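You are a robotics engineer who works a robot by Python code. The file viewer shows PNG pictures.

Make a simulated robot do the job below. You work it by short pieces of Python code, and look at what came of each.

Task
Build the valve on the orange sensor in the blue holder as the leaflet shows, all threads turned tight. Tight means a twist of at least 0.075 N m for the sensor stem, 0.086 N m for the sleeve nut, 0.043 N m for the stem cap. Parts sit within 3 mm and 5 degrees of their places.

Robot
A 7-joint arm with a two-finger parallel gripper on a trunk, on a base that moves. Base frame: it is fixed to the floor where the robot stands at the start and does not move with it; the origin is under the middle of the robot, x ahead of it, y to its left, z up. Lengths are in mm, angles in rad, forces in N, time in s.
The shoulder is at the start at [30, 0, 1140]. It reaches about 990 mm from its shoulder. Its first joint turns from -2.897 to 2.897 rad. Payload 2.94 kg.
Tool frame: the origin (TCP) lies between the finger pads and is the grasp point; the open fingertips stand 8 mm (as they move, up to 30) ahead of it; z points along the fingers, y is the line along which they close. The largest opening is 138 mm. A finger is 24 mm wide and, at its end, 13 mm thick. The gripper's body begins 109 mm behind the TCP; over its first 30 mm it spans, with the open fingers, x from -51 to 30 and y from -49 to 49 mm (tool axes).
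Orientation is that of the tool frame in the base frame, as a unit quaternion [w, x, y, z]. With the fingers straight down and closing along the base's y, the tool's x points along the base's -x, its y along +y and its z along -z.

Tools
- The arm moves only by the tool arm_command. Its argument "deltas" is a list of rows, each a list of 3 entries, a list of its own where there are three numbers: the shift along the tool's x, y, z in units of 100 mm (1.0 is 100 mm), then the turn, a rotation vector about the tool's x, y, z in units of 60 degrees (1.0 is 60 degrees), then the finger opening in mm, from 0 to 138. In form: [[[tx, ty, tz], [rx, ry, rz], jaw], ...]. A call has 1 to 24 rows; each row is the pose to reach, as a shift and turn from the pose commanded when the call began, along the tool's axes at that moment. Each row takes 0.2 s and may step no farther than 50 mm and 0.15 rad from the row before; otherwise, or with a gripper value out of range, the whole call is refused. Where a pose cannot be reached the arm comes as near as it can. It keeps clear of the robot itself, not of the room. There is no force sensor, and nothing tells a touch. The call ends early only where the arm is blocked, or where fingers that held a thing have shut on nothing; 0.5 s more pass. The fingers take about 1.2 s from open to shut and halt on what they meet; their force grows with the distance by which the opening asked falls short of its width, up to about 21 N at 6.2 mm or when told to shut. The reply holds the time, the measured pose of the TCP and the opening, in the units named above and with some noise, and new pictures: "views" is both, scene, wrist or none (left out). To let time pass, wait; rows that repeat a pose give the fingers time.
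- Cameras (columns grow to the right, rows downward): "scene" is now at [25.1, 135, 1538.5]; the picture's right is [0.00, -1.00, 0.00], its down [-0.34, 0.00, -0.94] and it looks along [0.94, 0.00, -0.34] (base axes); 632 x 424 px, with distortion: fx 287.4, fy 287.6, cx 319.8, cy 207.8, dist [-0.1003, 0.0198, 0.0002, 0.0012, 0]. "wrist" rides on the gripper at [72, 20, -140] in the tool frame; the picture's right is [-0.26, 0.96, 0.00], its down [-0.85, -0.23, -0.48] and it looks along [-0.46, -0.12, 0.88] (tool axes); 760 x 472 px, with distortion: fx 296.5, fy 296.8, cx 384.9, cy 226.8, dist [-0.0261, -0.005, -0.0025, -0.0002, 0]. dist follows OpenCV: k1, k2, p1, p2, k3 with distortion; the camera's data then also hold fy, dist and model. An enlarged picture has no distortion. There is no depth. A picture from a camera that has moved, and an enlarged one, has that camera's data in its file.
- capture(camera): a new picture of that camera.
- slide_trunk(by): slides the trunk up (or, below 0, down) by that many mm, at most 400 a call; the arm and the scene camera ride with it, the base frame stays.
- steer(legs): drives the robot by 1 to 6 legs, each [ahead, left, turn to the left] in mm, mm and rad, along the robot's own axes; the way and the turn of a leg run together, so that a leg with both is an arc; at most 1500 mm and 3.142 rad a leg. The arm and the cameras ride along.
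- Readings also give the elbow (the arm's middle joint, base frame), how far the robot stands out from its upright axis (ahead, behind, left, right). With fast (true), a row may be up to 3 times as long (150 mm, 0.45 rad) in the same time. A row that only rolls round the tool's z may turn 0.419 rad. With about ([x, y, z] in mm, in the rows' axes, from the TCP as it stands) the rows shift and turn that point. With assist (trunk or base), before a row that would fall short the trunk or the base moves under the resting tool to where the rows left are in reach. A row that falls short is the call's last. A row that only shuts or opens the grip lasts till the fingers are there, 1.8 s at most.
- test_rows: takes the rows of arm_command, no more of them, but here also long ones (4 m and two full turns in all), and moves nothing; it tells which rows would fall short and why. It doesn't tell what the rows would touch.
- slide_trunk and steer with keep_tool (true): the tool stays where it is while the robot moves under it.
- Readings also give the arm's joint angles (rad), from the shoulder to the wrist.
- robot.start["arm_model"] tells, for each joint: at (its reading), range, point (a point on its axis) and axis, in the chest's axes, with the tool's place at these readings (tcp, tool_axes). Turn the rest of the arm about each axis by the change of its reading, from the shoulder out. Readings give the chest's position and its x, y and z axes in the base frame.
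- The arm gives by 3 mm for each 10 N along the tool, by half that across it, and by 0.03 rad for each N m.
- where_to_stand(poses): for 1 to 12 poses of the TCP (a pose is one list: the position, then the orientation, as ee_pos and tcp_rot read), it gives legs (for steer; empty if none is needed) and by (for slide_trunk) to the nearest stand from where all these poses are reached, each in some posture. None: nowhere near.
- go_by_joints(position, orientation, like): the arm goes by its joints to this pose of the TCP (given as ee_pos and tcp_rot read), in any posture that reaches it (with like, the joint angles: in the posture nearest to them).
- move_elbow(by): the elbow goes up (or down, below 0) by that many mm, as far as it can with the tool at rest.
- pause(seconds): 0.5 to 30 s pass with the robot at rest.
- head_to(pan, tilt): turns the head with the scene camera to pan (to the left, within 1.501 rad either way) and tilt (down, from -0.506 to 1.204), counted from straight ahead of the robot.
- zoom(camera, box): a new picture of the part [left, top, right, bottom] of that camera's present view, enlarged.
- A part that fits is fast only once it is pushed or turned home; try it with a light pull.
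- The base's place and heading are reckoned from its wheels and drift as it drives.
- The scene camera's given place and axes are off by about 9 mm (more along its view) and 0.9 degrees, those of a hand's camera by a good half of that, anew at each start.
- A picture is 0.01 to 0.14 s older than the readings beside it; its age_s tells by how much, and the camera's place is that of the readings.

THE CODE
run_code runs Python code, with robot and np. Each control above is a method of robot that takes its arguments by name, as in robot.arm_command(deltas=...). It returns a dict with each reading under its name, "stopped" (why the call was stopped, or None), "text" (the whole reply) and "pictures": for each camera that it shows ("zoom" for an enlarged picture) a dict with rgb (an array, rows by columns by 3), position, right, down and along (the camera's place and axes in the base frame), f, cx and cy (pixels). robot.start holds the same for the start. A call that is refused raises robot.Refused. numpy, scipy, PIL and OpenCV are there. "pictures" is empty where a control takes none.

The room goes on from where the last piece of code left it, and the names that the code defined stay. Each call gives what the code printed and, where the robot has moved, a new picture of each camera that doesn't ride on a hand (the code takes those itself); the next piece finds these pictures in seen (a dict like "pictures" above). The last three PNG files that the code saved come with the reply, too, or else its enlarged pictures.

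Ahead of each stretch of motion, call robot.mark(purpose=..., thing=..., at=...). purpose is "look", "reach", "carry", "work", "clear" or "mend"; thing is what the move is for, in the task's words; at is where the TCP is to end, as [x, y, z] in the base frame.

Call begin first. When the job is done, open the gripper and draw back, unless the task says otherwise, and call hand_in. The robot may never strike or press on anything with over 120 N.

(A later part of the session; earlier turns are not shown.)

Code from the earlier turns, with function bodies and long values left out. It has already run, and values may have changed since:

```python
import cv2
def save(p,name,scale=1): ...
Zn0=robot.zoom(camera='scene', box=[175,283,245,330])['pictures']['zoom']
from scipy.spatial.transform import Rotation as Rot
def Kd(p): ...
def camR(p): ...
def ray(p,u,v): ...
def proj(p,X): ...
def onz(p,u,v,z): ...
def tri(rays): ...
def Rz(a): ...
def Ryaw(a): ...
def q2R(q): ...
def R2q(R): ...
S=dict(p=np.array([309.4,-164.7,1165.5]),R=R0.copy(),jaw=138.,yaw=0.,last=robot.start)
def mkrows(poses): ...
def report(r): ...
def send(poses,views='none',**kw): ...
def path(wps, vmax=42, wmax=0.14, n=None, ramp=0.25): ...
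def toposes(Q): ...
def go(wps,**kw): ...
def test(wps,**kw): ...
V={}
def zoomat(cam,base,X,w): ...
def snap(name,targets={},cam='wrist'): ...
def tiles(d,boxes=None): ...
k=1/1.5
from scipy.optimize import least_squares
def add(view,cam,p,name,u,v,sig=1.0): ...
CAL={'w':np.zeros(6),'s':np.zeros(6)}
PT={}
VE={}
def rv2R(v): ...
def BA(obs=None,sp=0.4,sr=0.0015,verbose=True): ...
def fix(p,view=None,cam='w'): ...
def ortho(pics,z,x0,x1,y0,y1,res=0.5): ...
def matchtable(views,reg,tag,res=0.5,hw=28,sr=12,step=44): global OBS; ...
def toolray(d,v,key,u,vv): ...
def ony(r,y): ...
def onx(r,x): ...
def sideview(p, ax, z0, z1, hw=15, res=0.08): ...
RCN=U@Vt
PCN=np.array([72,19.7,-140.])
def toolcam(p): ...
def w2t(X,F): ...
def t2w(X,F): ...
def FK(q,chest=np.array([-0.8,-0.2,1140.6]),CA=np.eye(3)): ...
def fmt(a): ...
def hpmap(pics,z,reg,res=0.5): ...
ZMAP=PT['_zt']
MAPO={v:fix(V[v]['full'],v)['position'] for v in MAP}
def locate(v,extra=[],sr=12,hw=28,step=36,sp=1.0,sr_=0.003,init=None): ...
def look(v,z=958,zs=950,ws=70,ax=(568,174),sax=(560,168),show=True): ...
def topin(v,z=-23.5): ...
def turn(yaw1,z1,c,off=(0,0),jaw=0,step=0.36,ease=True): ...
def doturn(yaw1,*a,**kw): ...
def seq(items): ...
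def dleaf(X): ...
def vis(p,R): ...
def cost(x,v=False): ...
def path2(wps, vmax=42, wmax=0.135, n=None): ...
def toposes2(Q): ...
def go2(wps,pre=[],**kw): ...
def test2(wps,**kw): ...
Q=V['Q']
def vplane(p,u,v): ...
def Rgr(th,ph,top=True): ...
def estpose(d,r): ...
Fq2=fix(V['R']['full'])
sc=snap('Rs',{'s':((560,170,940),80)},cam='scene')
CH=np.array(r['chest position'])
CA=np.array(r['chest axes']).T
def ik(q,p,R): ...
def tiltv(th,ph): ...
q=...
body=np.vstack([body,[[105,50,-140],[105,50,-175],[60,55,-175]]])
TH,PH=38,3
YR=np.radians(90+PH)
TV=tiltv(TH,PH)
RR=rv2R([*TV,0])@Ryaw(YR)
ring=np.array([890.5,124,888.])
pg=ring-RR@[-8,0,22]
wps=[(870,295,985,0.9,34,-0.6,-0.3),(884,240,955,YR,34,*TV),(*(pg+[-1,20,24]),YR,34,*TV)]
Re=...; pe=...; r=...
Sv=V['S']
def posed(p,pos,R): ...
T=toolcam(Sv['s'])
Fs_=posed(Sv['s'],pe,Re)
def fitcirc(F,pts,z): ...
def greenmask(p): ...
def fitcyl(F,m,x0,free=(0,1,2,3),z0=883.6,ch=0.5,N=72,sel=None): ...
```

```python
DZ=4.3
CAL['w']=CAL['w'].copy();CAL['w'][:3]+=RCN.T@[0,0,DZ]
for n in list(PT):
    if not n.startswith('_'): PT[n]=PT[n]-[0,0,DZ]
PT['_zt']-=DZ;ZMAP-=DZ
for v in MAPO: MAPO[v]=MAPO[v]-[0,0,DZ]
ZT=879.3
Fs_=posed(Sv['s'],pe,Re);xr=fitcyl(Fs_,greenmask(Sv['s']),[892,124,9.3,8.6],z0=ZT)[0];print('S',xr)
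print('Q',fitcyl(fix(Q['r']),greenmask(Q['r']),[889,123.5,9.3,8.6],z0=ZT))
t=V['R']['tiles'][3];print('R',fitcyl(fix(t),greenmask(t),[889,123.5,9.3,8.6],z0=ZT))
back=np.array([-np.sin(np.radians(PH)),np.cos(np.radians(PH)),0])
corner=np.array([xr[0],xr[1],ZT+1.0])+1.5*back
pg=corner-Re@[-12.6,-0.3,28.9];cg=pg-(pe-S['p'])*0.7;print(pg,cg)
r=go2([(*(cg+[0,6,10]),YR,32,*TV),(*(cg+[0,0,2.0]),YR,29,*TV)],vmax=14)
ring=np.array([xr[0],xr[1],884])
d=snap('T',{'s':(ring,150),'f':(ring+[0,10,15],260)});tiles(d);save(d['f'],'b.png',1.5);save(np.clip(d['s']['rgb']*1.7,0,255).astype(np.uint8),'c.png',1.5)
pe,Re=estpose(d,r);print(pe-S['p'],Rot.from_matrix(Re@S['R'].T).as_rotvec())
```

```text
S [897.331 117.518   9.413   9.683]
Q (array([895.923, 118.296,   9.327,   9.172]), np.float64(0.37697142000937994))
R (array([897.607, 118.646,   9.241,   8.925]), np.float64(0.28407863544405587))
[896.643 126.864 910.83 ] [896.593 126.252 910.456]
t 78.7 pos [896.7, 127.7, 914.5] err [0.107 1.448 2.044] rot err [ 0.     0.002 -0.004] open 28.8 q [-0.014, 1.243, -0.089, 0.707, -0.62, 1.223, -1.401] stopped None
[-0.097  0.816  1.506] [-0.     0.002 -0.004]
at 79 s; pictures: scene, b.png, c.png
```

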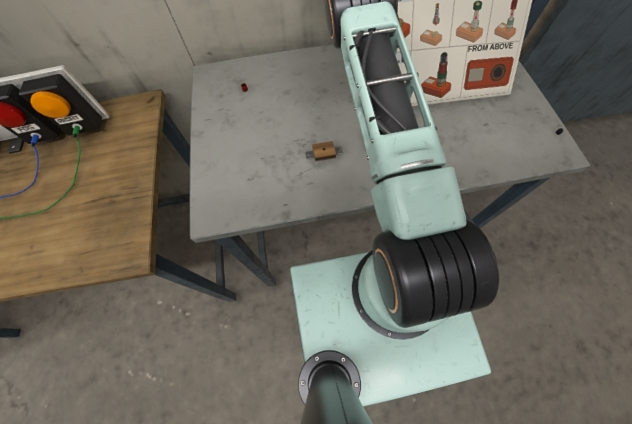

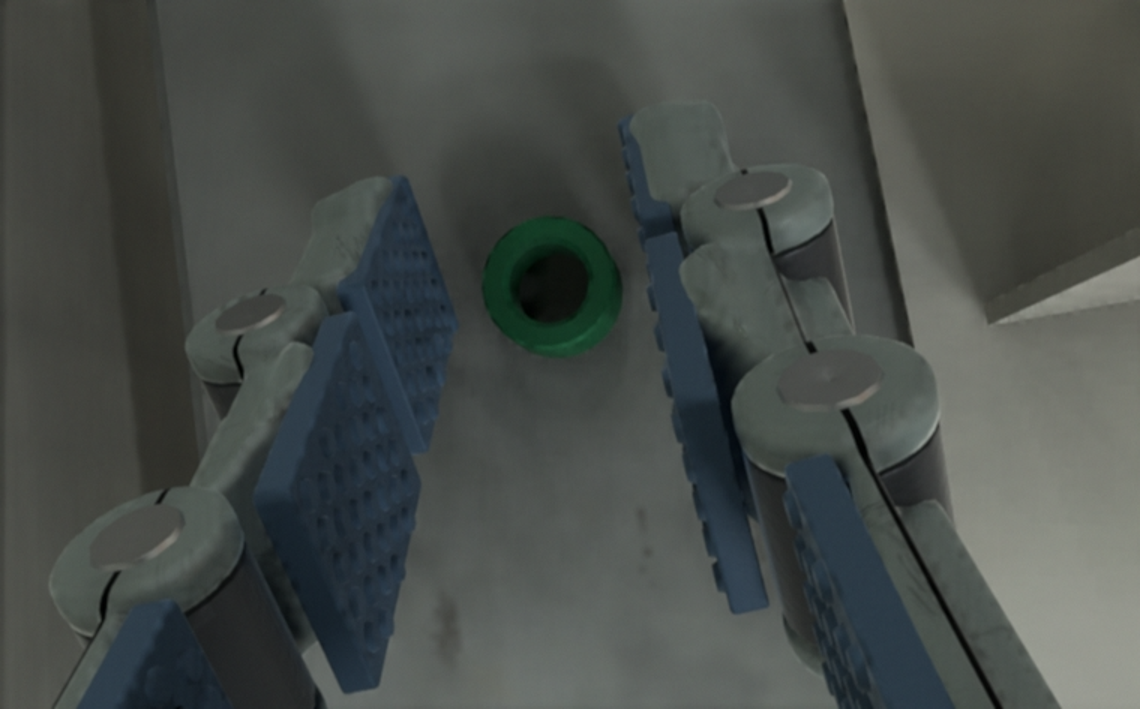

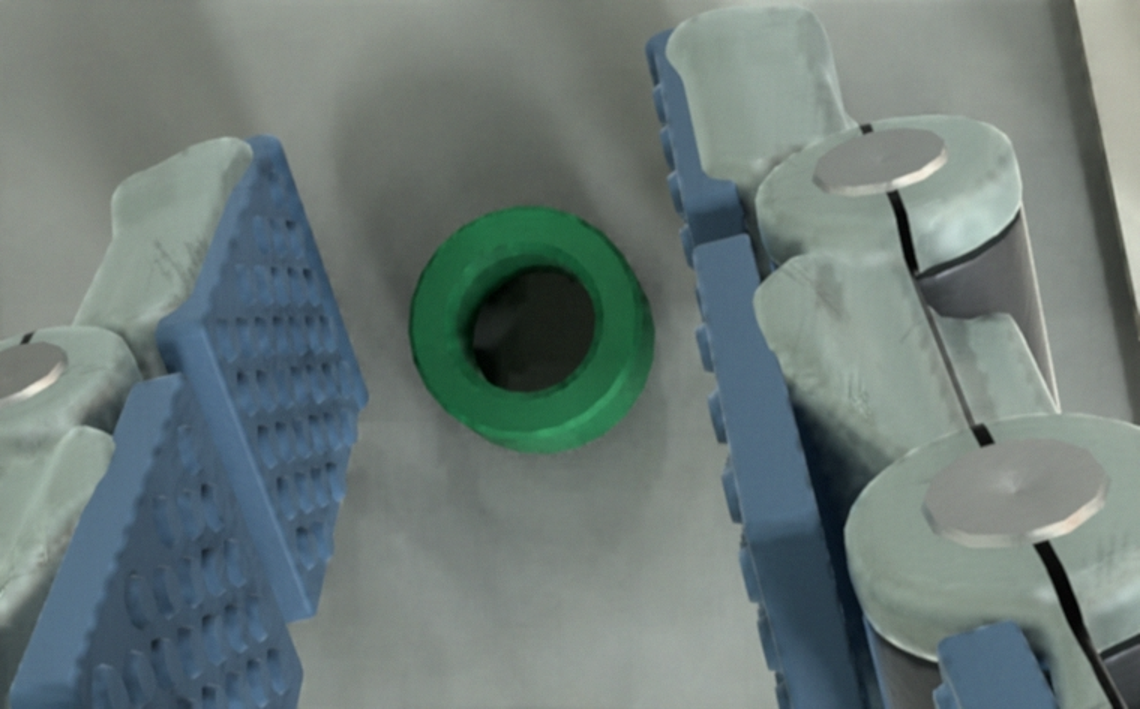

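```python
Tv=V['T'];Ft=posed(Tv['s'],pe,Re);xr2=fitcyl(Ft,greenmask(Tv['s']),xr,z0=ZT);print(xr2)
print('ring centre in tool',Re.T@(np.array([*xr2[0][:2],ZT+4.6])-pe),'corner',pe+Re@[-12.6,-0.3,28.9])
def corner_of(F,u,v): return onz(F,u*k,v*k,881.7)
print(corner_of(posed(Tv['f'],pe,Re),989,323),corner_of(posed(Sv['f'],*estpose(Sv,{**r,'ee_pos':[888.9,151.5,934.3],'joint angles':[-0.054, 1.176, -0.087, 0.78, -0.621, 1.239, -1.372]})),919,300))
print(r['text'])
```

```text
(array([897.441, 117.358,   9.386,   9.879]), np.float64(0.42233582160893124))
ring centre in tool [-10.831  -0.54   29.688] corner [897.109 119.224 883.432]
[839.62  133.276 881.7  ] [839.363 133.575 881.7  ]
time_s: 78.7
ee_pos: [896.7, 127.7, 914.5]
tcp_rot: [0.225, 0.685, -0.652, 0.235]
opening: 28.8
joint angles: [-0.014, 1.243, -0.089, 0.707, -0.62, 1.223, -1.401]
elbow: [552.8, 306.0, 1223.7]
joints allow a turn about the tool's z of: [4.712, -1.571]
trunk travel left (down, up): [-361.0, 92.0]
robot x, y, heading: [168.6, 301.3, 0.0]
stands out: [772.0, 283.0, 283.0, 283.0]
chest position: [169.1, 302.1, 1141.8]
chest axes: [[1.0, 0.0039, -0.0001], [-0.0039, 1.0, 0.0001], [0.0001, -0.0001, 1.0]]
head pan, tilt: [-0.199, 1.15]
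at 79 s; pictures: none, as the robot has not moved
```

```python
p=S['p']+[0.2,-0.2,-3.0]
r=send([(p,RR,25),(p,RR,25),(p,RR,0)][0:1]+[(p,RR,0)])
d=snap('U',{'s':(ring,150)});save(np.clip(d['s']['rgb']*1.7,0,255).astype(np.uint8),'c.png',1.5)
pe,Re=estpose(d,r);print(pe-S['p'],Rot.from_matrix(Re@S['R'].T).as_rotvec());peU,ReU=pe,Re
```

```text
t 79.5 pos [895.7, 127.3, 910.5] err [-1.093  1.248  1.044] rot err [ 0.     0.002 -0.004] open 18.6 q [-0.016, 1.248, -0.089, 0.707, -0.621, 1.22, -1.398] stopped None
[-0.406  1.117  0.855] [-0.     0.003 -0.003]
at 80 s; pictures: scene, c.png
```

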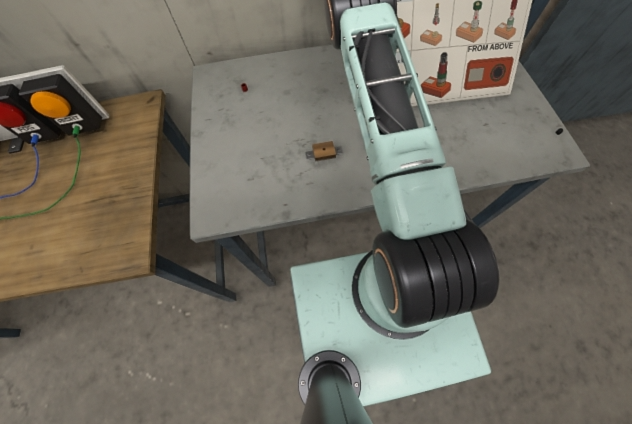

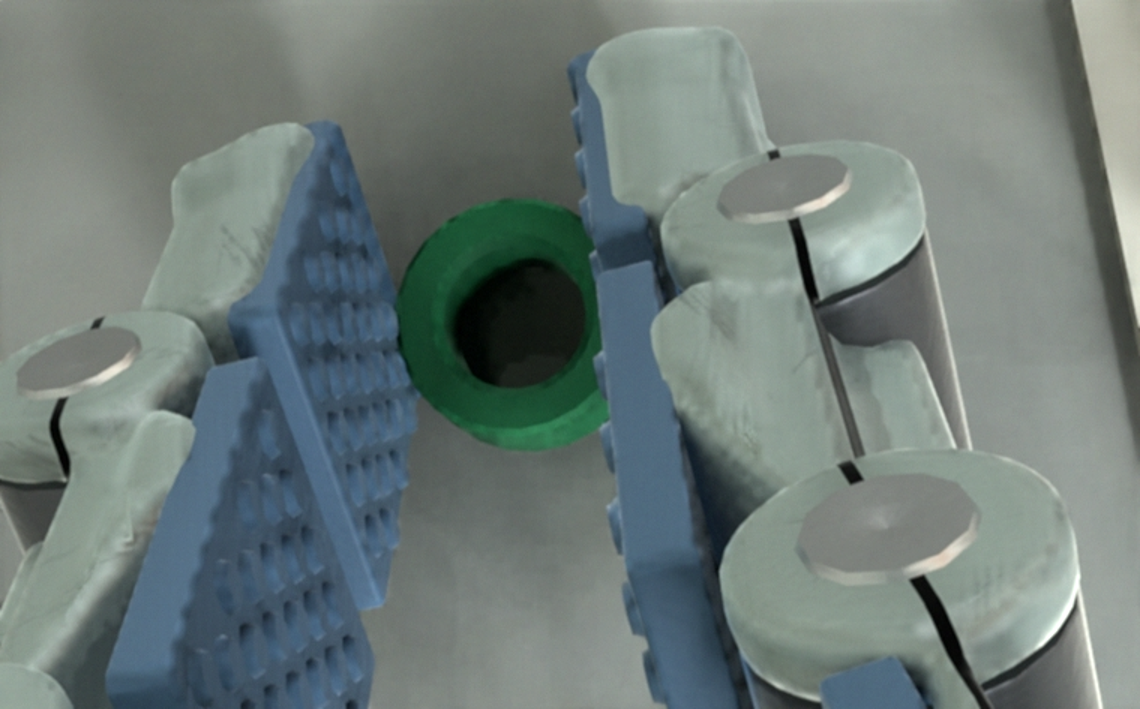

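```python
Uv=V['U'];Fu=posed(Uv['s'],peU,ReU);xu=fitcyl(Fu,greenmask(Uv['s']),xr2[0],free=(0,1),z0=ZT,sel=lambda c:(c[:,0]<570*k)&(c[:,0]>415*k));print(xu)
ringT=ReU.T@(np.array([*xu[0][:2],ZT])-peU);axT=ReU.T@[0,0,1.];print(ringT,axT)
hov=np.array([568,174,992])-RR@ringT;print(hov)
wps=[(896,132,924,YR,0,*TV),(885,270,960,YR,0,*TV),(800,320,995,YR,0,*TV),(640,285,1030,YR,0,*TV),(*hov,YR,0,*TV)]
if test2(wps):
    robot.mark(purpose='carry',thing='green ring',at=[567,184,967])
    r=go2(wps,vmax=36)
    d=snap('V',{'s':((568,174,985),150),'h':((568,186,900),300)});tiles(d);save(d['h'],'a.png',1.5);save(d['s'],'b.png',1.5)
    sc=snap('Vs',{'s':((562,170,985),80)},cam='scene');save(sc['s'],'c.png',1.5)
    pe,Re=estpose(d,r);print(pe-S['p'],Rot.from_matrix(Re@S['R'].T).as_rotvec());tV,RV=locate('V',sp=3,sr_=0.008,sr=18)
```

```text
(array([897.063, 117.797,   9.386,   9.879]), np.float64(0.3686863434939856))
[-11.696  -0.298  30.218] [ 0.616  0.003 -0.788]
[ 567.211  183.359 1023.013]
leaflet clearance [37, 30, 32, 47, 70, 93, 88, 72, 71, 60, 59, 70, 80, 93, 98]
every row is in reach
t 83.3 pos [566.9, 181.6, 1022.3] err [-0.311 -1.759 -0.713] rot err [ 0.002  0.001 -0.003] open 18.6 q [-0.298, 0.229, -0.19, 2.227, -0.81, 0.927, -0.923] stopped None
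[-0.094 -1.595 -1.018] [ 0.     0.001 -0.003]
V n 197 med 0.16 tcp [ 567.835  184.543 1021.575] minus cmd [ 0.624  1.184 -1.438] rot [-1.286  3.627 -4.538]
at 83 s; pictures: scene, a.png, b.png, c.png
```

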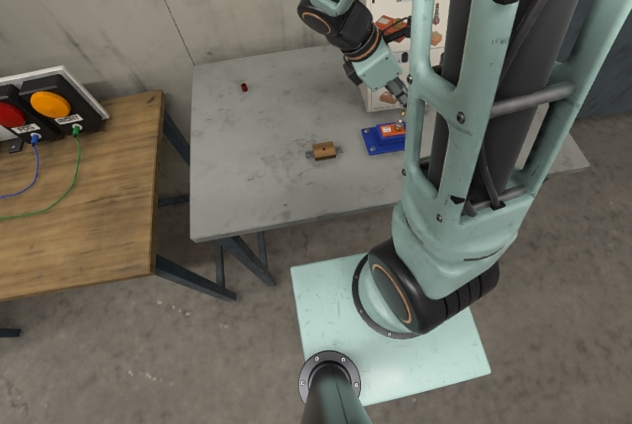

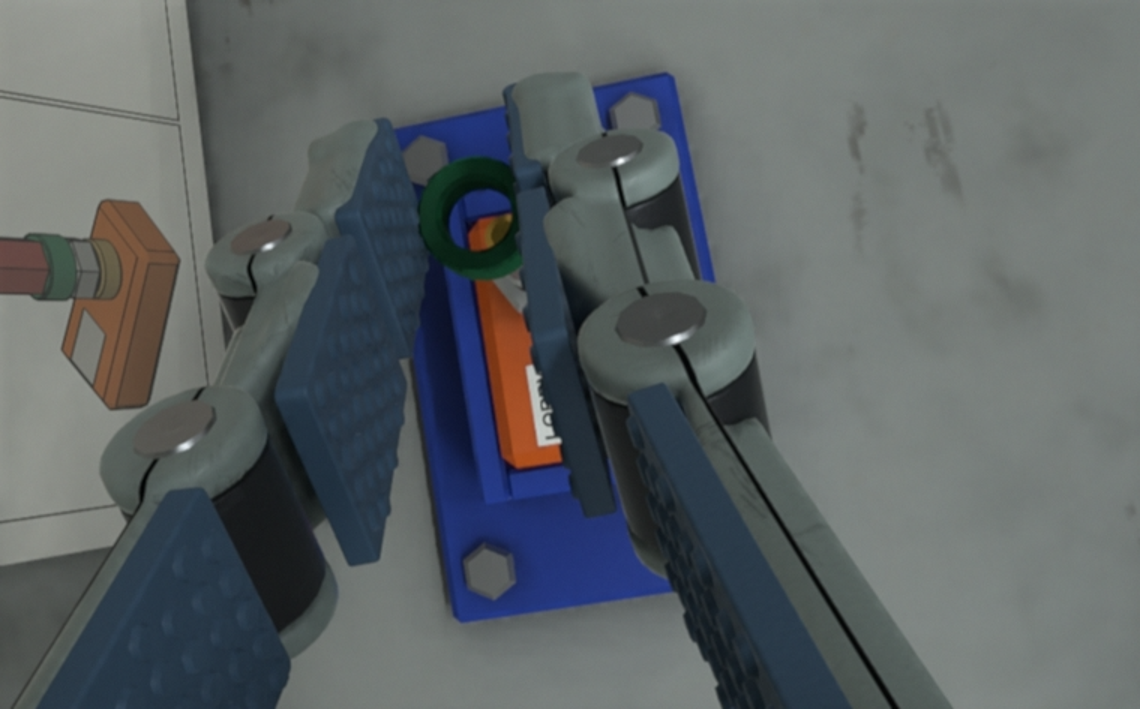

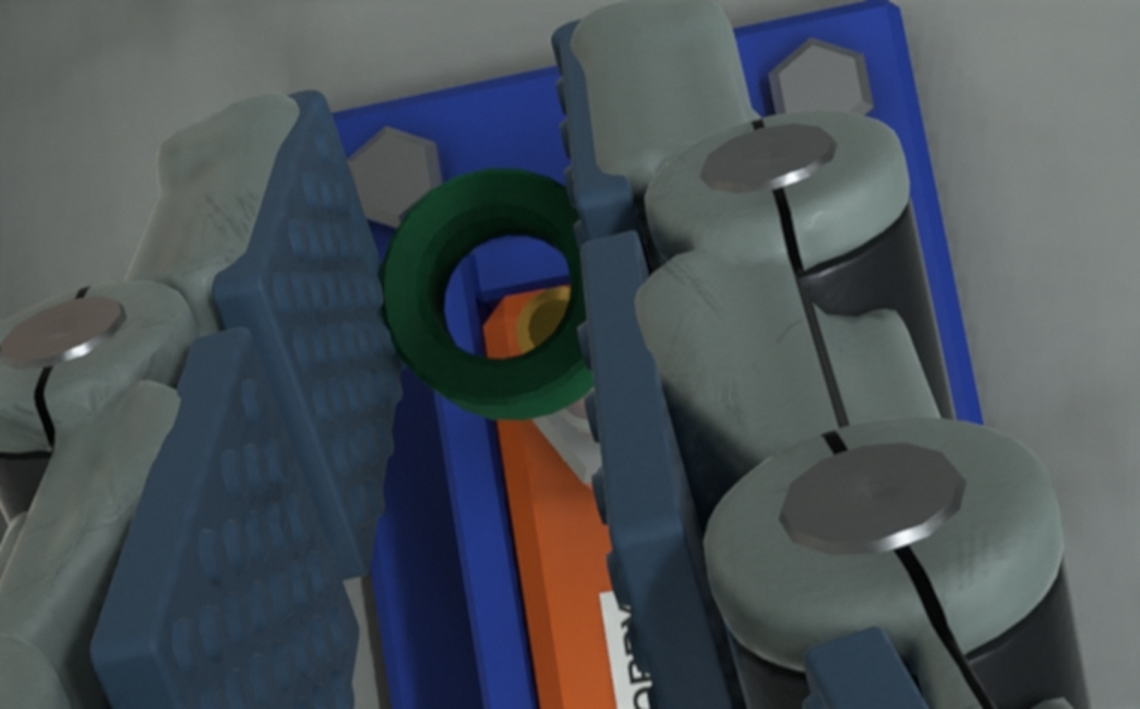

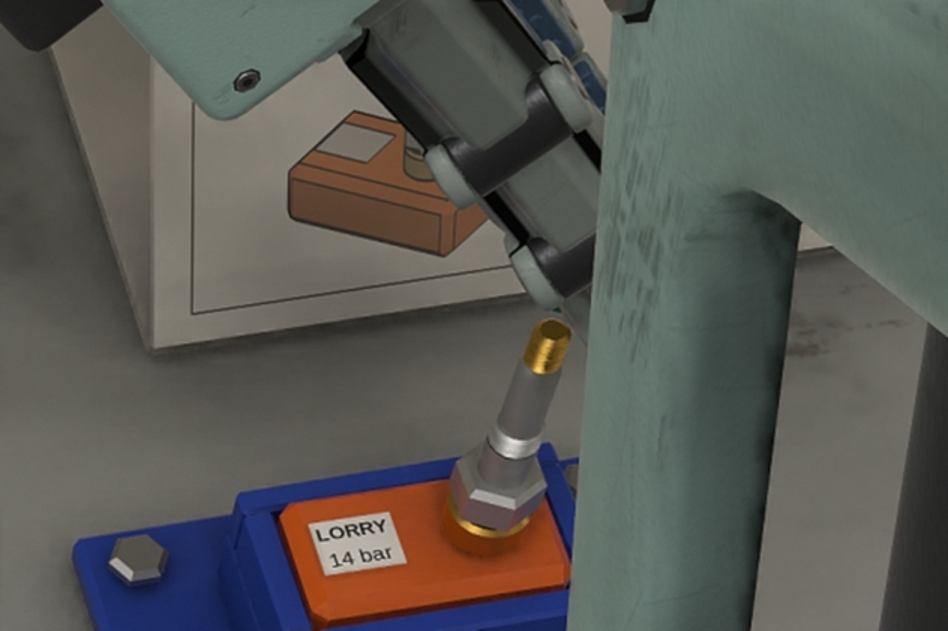

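```python
Vv=V['V'];Fv=fix(Vv['s'],'V')
c,dia=fitcirc(Fv,[(516,328),(528,298),(556,285),(522,352)],976.5);print(c,dia,onz(Fv,558*k,328*k,976.5),onz(Fv,556*k,328*k,977.7))
zr=(tV+RV@ringT)[2]
xv=fitcyl(Fv,(greenmask(Vv['s'])&(Vv['s']['rgb'][...,1]>Vv['s']['rgb'][...,2])).astype(np.uint8),[568,175,*xr2[0][2:]],free=(0,1),z0=zr,sel=lambda c:(c[:,0]<555*k)&(c[:,0]>400*k));print(xv,tV+RV@ringT,RV@axT)
im=Vv['s']['rgb'].copy();im=cv2.resize(im,None,fx=4,fy=4,interpolation=cv2.INTER_CUBIC)
def circ(im,F,c,r,s,col=(255,0,0)):
    a=np.linspace(0,2*np.pi,40)
    for u,v in proj(F,np.c_[c[0]+r*np.cos(a),c[1]+r*np.sin(a),np.full(40,c[2])]): cv2.circle(im,(int(round((u+.5)*s-.5)),int(round((v+.5)*s-.5))),1,col,-1)
st=onz(Fv,558*k,328*k,976.5)
circ(im,Fv,st,3.75,4);circ(im,Fv,tV+RV@ringT,5.6,4,(255,255,0));circ(im,Fv,tV+RV@ringT+[0,0,8.5],5.6,4,(0,255,255))
save(im[350:1350,900:1900],'a.png')
```

```text
[566.943 174.678] 7.737045687961264 [567.027 174.674 976.5  ] [567.06  174.881 977.7  ]
(array([568.458, 175.13 ,   9.386,   9.879]), np.float64(0.5776727824218262)) [568.469 175.141 990.571] [0.001 0.001 1.   ]
at 83 s; pictures: a.png
```

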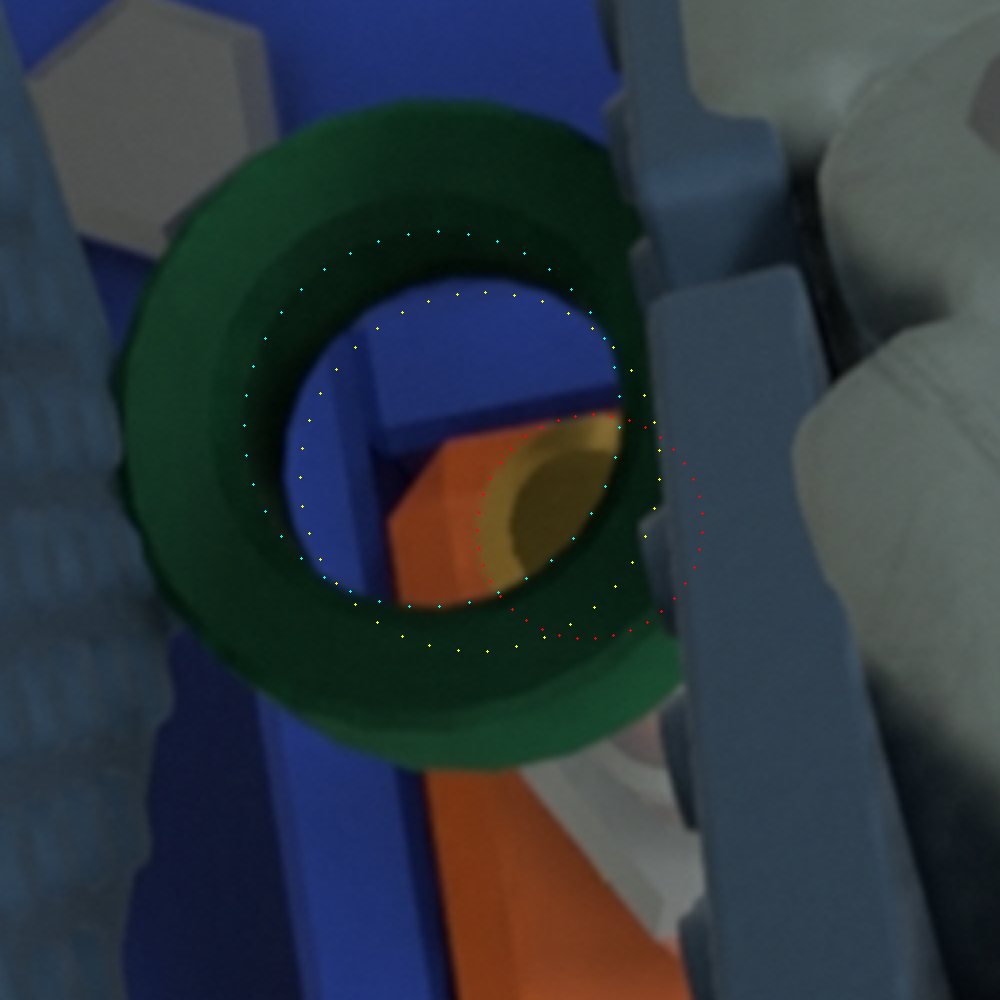

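```python
p=S['p']+[-1.4,-0.9,0]
r=go2([(*(p-[0,0,8]),YR,0,*TV),(*(p-[0,0,34]),YR,0,*TV)],vmax=8)
def ringlook(v):
    global pe,Re,tV,RV
    z=(S['p']+RR@ringT)[2]
    d=snap(v,{'s':((568,174,z),150)});tiles(d);save(d['s'],'b.png',1.5)
    sc=snap(v+'s',{'s':((562,170,960),80)},cam='scene');save(sc['s'],'c.png',1.5)
    pe,Re=estpose(d,S['last']);print(pe-S['p'],Rot.from_matrix(Re@S['R'].T).as_rotvec());tV,RV=locate(v,sp=3,sr_=0.006,sr=14,init=VE['V'].copy())
    rb=tV+RV@ringT
    xv=fitcyl(fix(d['s'],v),(greenmask(d['s'])&(d['s']['rgb'][...,1]>d['s']['rgb'][...,2])).astype(np.uint8),[568,175,*xr2[0][2:]],free=(0,1),z0=rb[2],sel=lambda c:(c[:,0]<c[:,0].min()+170*k)&(c[:,0]>c[:,0].min()+12));print(xv,'ring',rb)
ringlook('W')
```

```text
t 85.0 pos [564.6, 181.9, 988.9] err [-1.211 -0.559 -0.113] rot err [-0.001  0.003 -0.004] open 18.6 q [-0.302, 0.302, -0.194, 2.253, -0.853, 0.853, -0.838] stopped None
[-0.146 -0.423  0.443] [-0.001  0.001 -0.004]
W n 192 med 0.21 tcp [566.654 184.213 989.788] minus cmd [0.843 1.755 0.775] rot [-3.93   4.081 -5.995]
(array([567.133, 174.741,   9.386,   9.879]), np.float64(0.6706348245712613)) ring [567.26  174.729 958.809]
at 85 s; pictures: scene, b.png, c.png
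```

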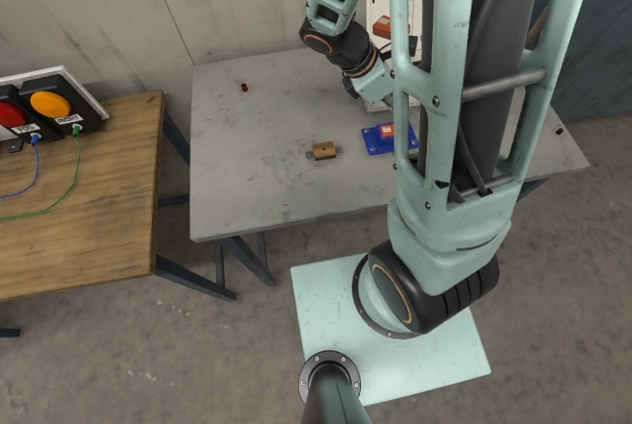

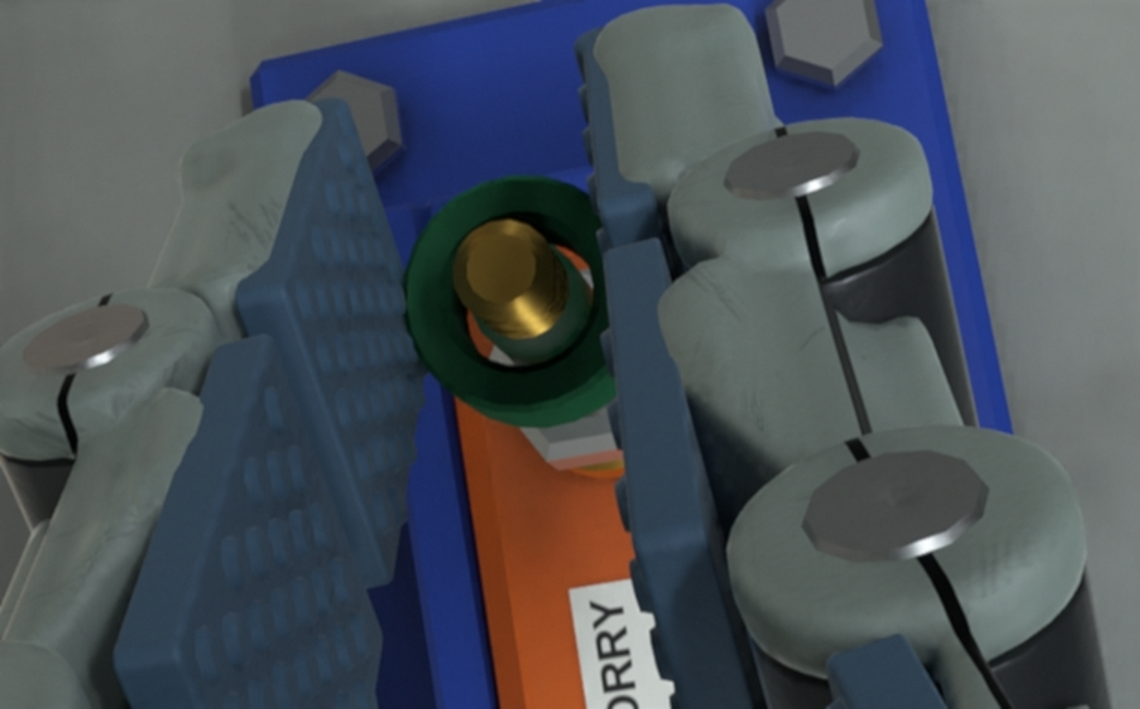

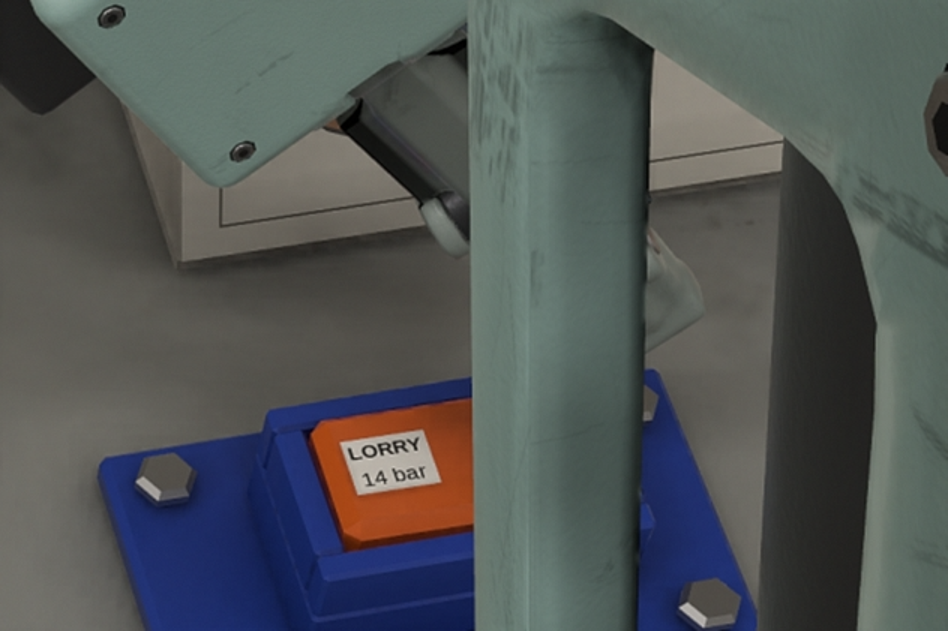

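```python
robot.mark(purpose='work',thing='green ring',at=[565.7,182.4,966.5])
p=S['p'].copy();p[0]-=0.1;p[2]=966.5
r=go2([(*p,YR,0,*TV)],vmax=4)
ringlook('X')
```

```text
t 86.5 pos [565.1, 183.2, 968.1] err [-0.611  0.741  1.6  ] rot err [ 0.     0.002 -0.004] open 18.6 q [-0.307, 0.358, -0.199, 2.262, -0.883, 0.806, -0.78] stopped None
[-0.058  0.771  1.697] [-0.     0.001 -0.003]
X n 168 med 0.2 tcp [566.583 184.951 968.378] minus cmd [0.872 2.492 1.878] rot [-4.287  3.152 -5.53 ]
(array([564.048, 176.362,   9.386,   9.879]), np.float64(20.535719970840027)) ring [567.222 175.455 937.403]
at 87 s; pictures: scene, b.png, c.png
```

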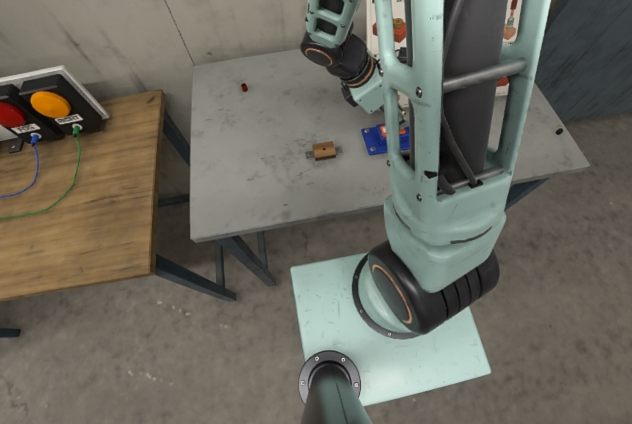

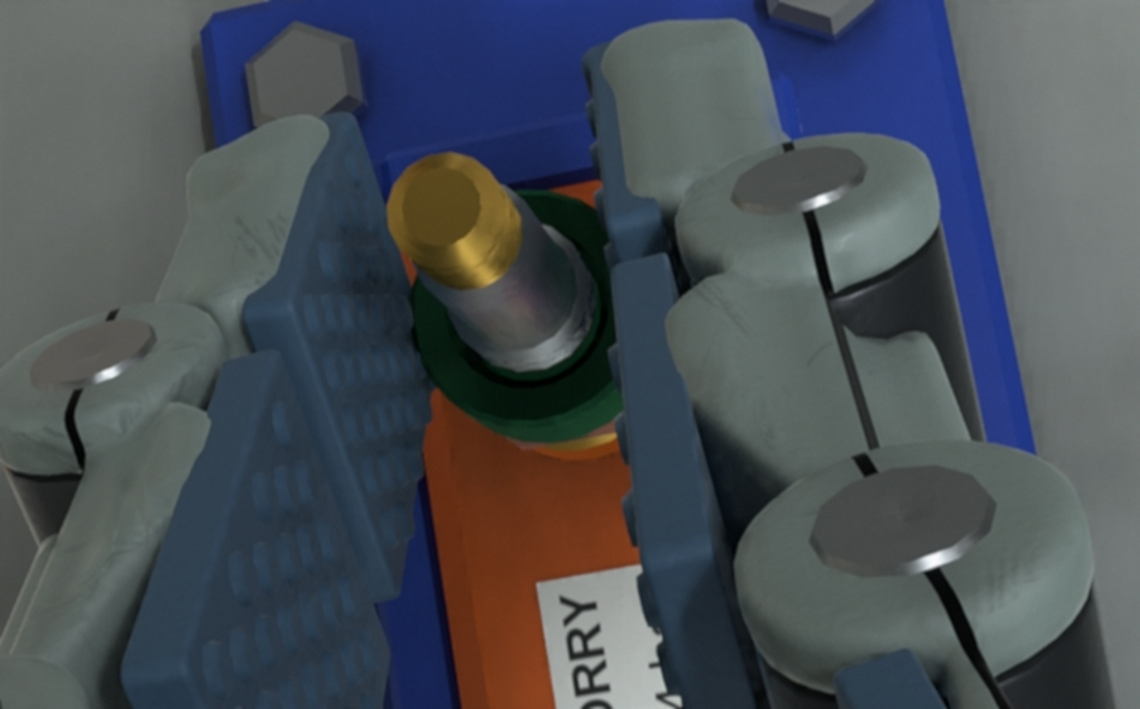

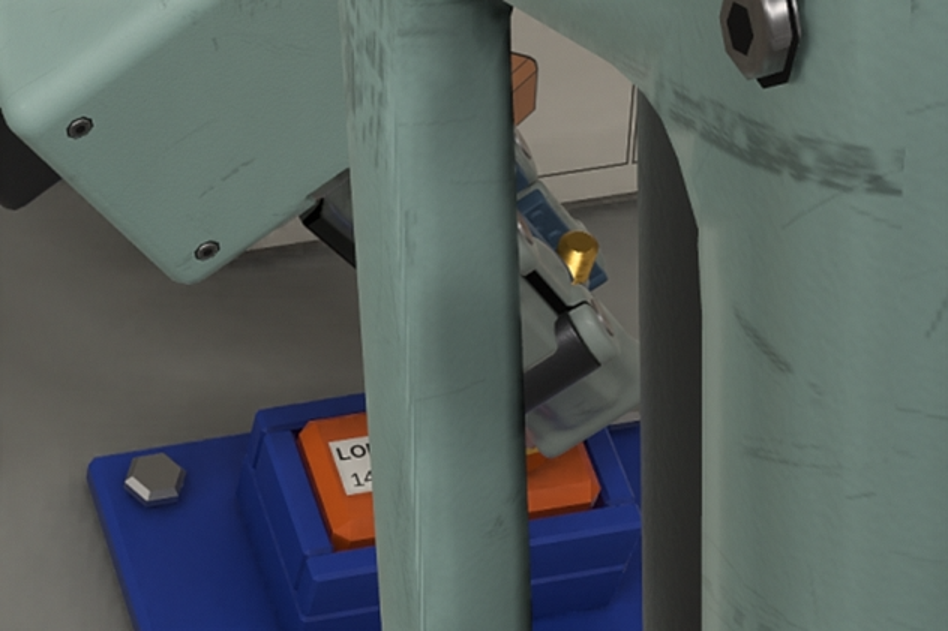

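```python
p=S['p'].copy();p[2]=963.8;p[1]-=0.4
r=go2([(*p,YR,0,*TV)],n=3)
ringlook('Y');save(V['Y']['s'],'a.png',1.5)
p[2]=970.3
r=go2([(*p,YR,0,*TV)],n=3)
ringlook('Z')
```

```text
t 87.3 pos [565.1, 183.0, 967.9] err [-0.611  0.941  4.1  ] rot err [-0.004  0.    -0.003] open 18.6 q [-0.307, 0.361, -0.199, 2.26, -0.887, 0.808, -0.775] stopped None
[0.406 0.509 4.162] [-0.005 -0.    -0.004]
Y n 166 med 0.19 tcp [566.524 184.706 968.139] minus cmd [0.813 2.647 4.339] rot [-6.867  2.279 -6.399]
(array([564.023, 176.014,   9.386,   9.879]), np.float64(19.28039828939726)) ring [567.182 175.13  937.189]
t 88.3 pos [565.8, 182.3, 971.8] err [0.089 0.241 1.5  ] rot err [ 0.     0.002 -0.004] open 18.6 q [-0.305, 0.351, -0.197, 2.262, -0.88, 0.812, -0.787] stopped None
[0.782 0.289 0.43 ] [ 0.     0.002 -0.003]
Z n 171 med 0.19 tcp [566.499 184.704 970.185] minus cmd [ 0.788  2.645 -0.115] rot [-3.021  3.9   -5.092]
(array([563.76 , 176.033,   9.386,   9.879]), np.float64(19.923907004968836)) ring [567.119 175.248 939.198]
at 88 s; pictures: scene, a.png, b.png, c.png
```

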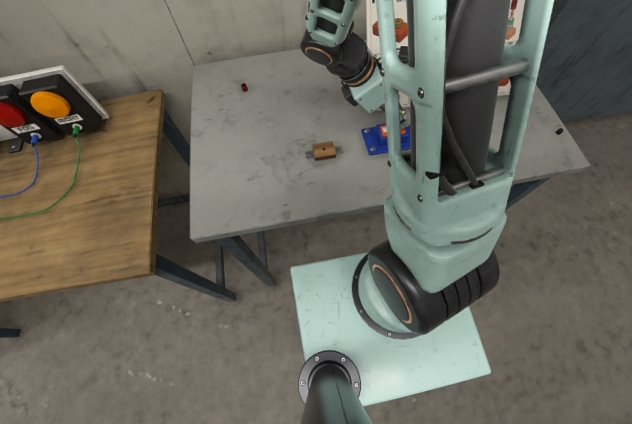

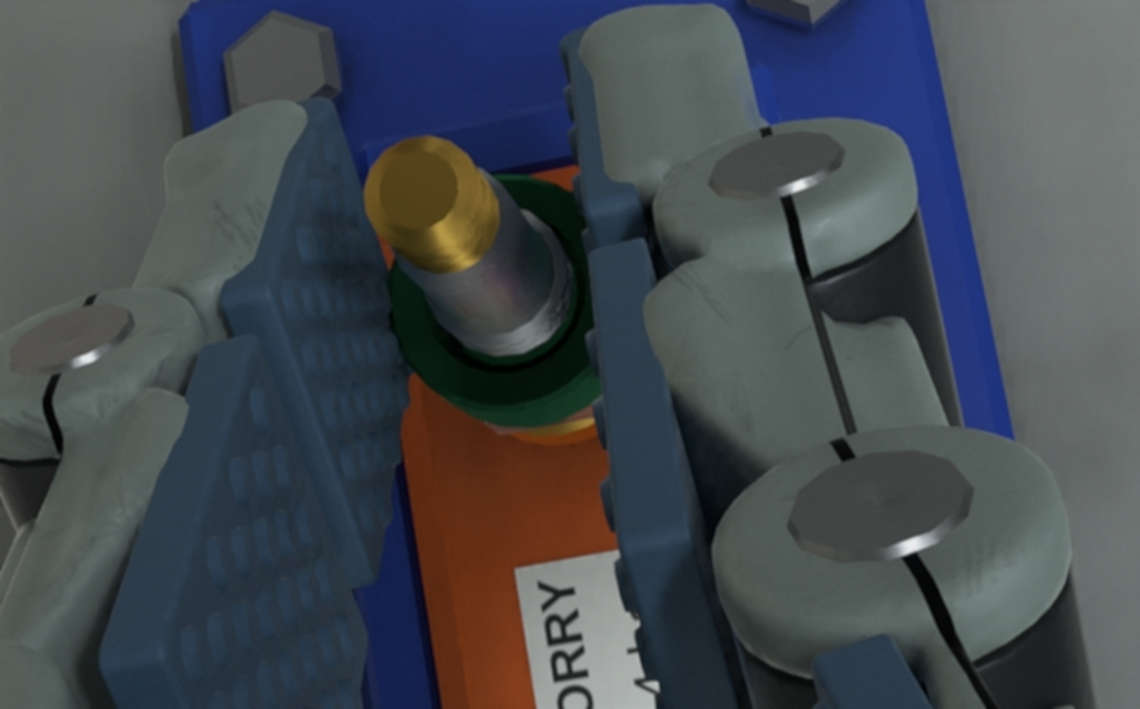

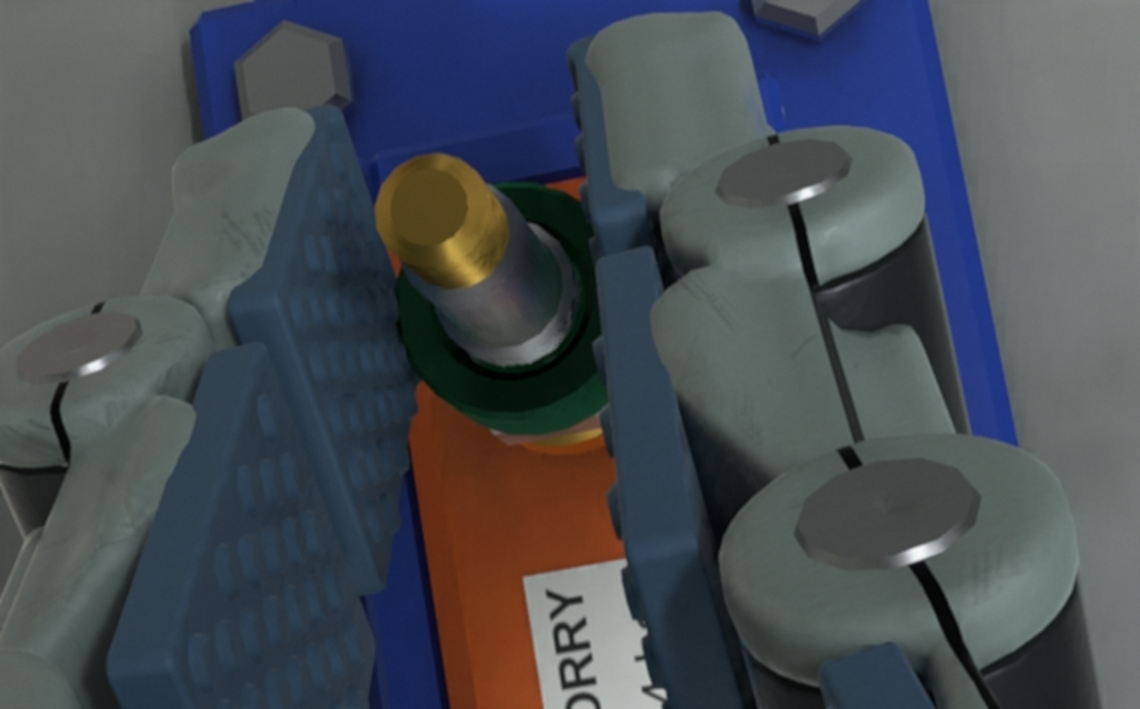

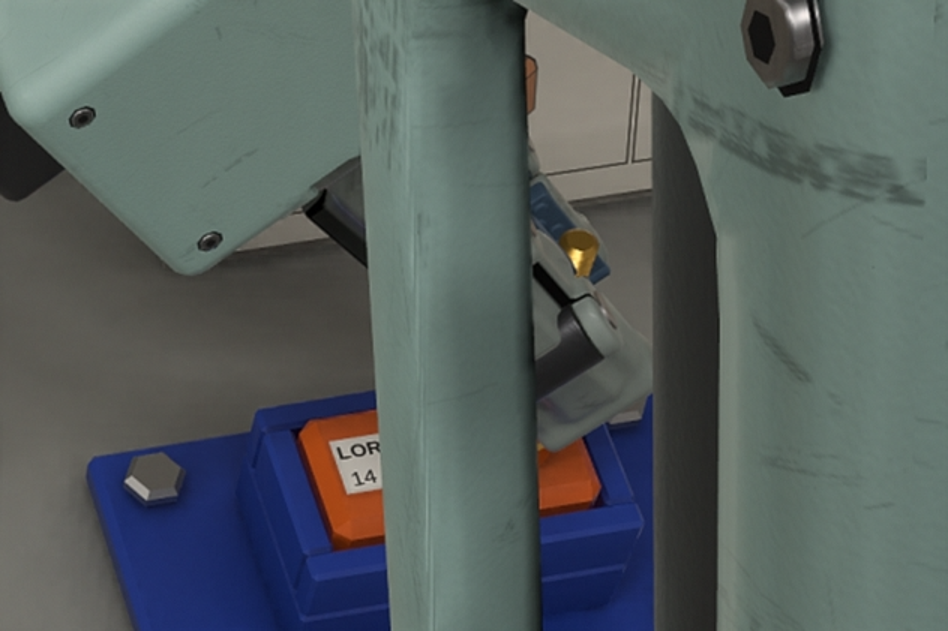

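```python
p=S['p'].copy();p[2]=966.8
r=send([(p+[0,0,1.5],RR,0),(p,RR,0),(p,RR,32)])
Zn1=zoomat('scene',robot.capture(camera='scene')['pictures']['scene'],(806,524,890),60);save(Zn1,'a.png',1.5)
def redmask(p):
    a=p['rgb'].astype(float);return ((a[...,0]-a[...,1])/(a[...,1]+a[...,0]+8)>0.22).astype(np.uint8)
OFF=tV-pe;print('map - reported',OFF)
for t in V['B']['tiles']:
    u,v=proj(fix(t,'B'),[816,533,888])[0]
    if 30<u<730 and 30<v<440:
        m=redmask(t);m[:,int(u)+80:]=0
        print(min([fitcyl(fix(t,'B'),m,[816,533,8,18,a],free=(0,1,2,3,4),z0=ZT,N=6,ch=0.3) for a in (0,0.35,0.7)],key=lambda x:x[1]))
def fixs(p,v=None):
    q=fix(p,v,'s');q['position']=q['position']-[0,0,DZ];return q
for Fz in (fixs(Zn0,'P0'),fixs(Zn1)):
    print(min([fitcyl(Fz,redmask(Fz),[816,533,8,18,a],free=(0,1,2,3,4),z0=ZT,N=6,ch=0.3) for a in (0,0.35,0.7)],key=lambda x:x[1]))
```

```text
t 89.1 pos [564.9, 182.2, 966.4] err [-0.811  0.141 -0.4  ] rot err [ 0.001 -0.001 -0.003] open 31.6 q [-0.305, 0.36, -0.201, 2.267, -0.888, 0.803, -0.773] stopped None
map - reported [ 0.006  2.356 -0.544]
(array([812.642, 530.881,   8.239,  17.913,   0.303]), np.float64(0.2410112921906444))
(array([812.799, 532.067,   8.445,  18.559,   0.355]), np.float64(0.5277506034127235))
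(array([810.242, 528.887,   8.311,  18.928,   0.276]), np.float64(0.8465840366593907))
at 89 s; pictures: scene, a.png
```

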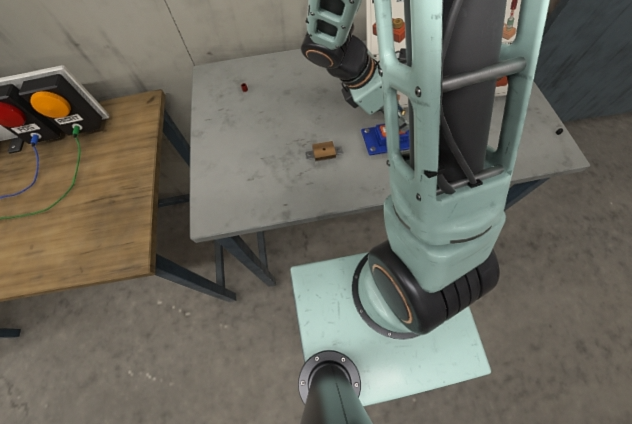

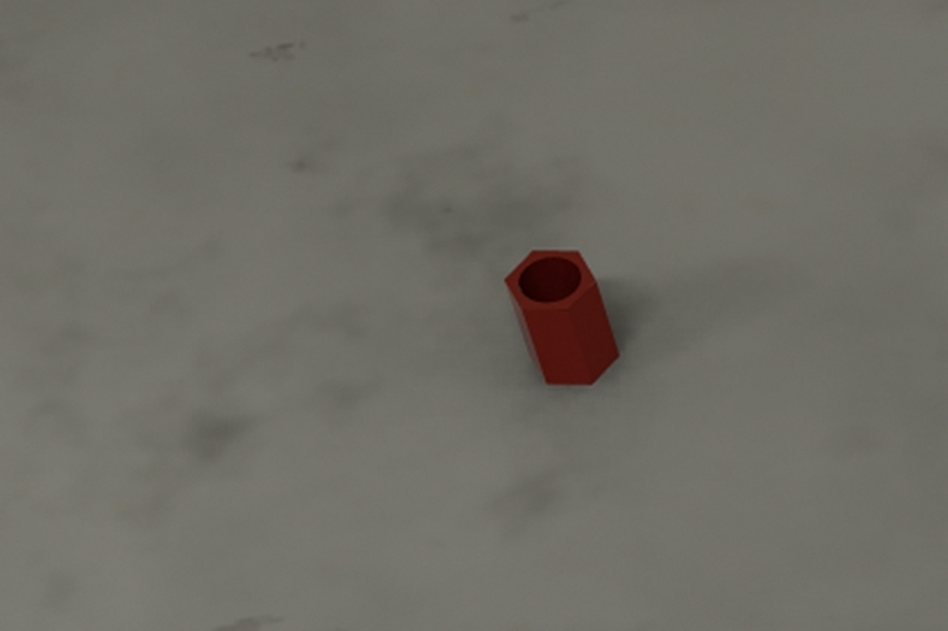

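```python
YN=np.radians(137.4)
wps=[(566,215,992,YR,32,*TV),(680,420,1010,(YR+YN)/2,30,TV[0]/2,TV[1]/2),(808,525,965,YN,30),(812,529,938,YN,30)]
if test2(wps+[(812,529,911,YN,30)]):
    robot.mark(purpose='reach',thing='sleeve nut',at=[812,529,912])
    r=go2(wps,vmax=38)
    d=snap('a',{'s':((812,529,895),150)});tiles(d);save(d['s'],'b.png',1.5)
    sc=snap('as',{'s':((562,170,950),60)},cam='scene');save(sc['s'],'c.png',1.5)
    pe,Re=estpose(d,r);print(pe-S['p'],Rot.from_matrix(Re@S['R'].T).as_rotvec())
    Fa=posed(d['s'],pe,Re);xn=fitcyl(Fa,redmask(d['s']),[812,529,8.2,18,0.3],free=(0,1,2,3,4),z0=ZT,N=6,ch=0.3);print(xn)
    print(Re.T@([*xn[0][:2],ZT]-pe))
```

```text
leaflet clearance [78, 84, 87, 95, 115, 143, 166, 184, 176, 173, 183, 201, 211, 214]
every row is in reach
t 92.4 pos [812.4, 528.4, 939.0] err [ 0.4 -0.6  1. ] rot err [-0.001  0.003 -0.002] open 31.6 q [-0.206, 0.998, 0.311, 0.983, -0.281, 1.197, -1.909] stopped None
[ 1.619 -0.794  0.743] [-0.002  0.001 -0.001]
(array([810.656, 530.96 ,   7.647,  22.731,  -1.821]), np.float64(6.418028146173751))
[-4.075 -0.118 59.441]
at 92 s; pictures: scene, b.png, c.png
```

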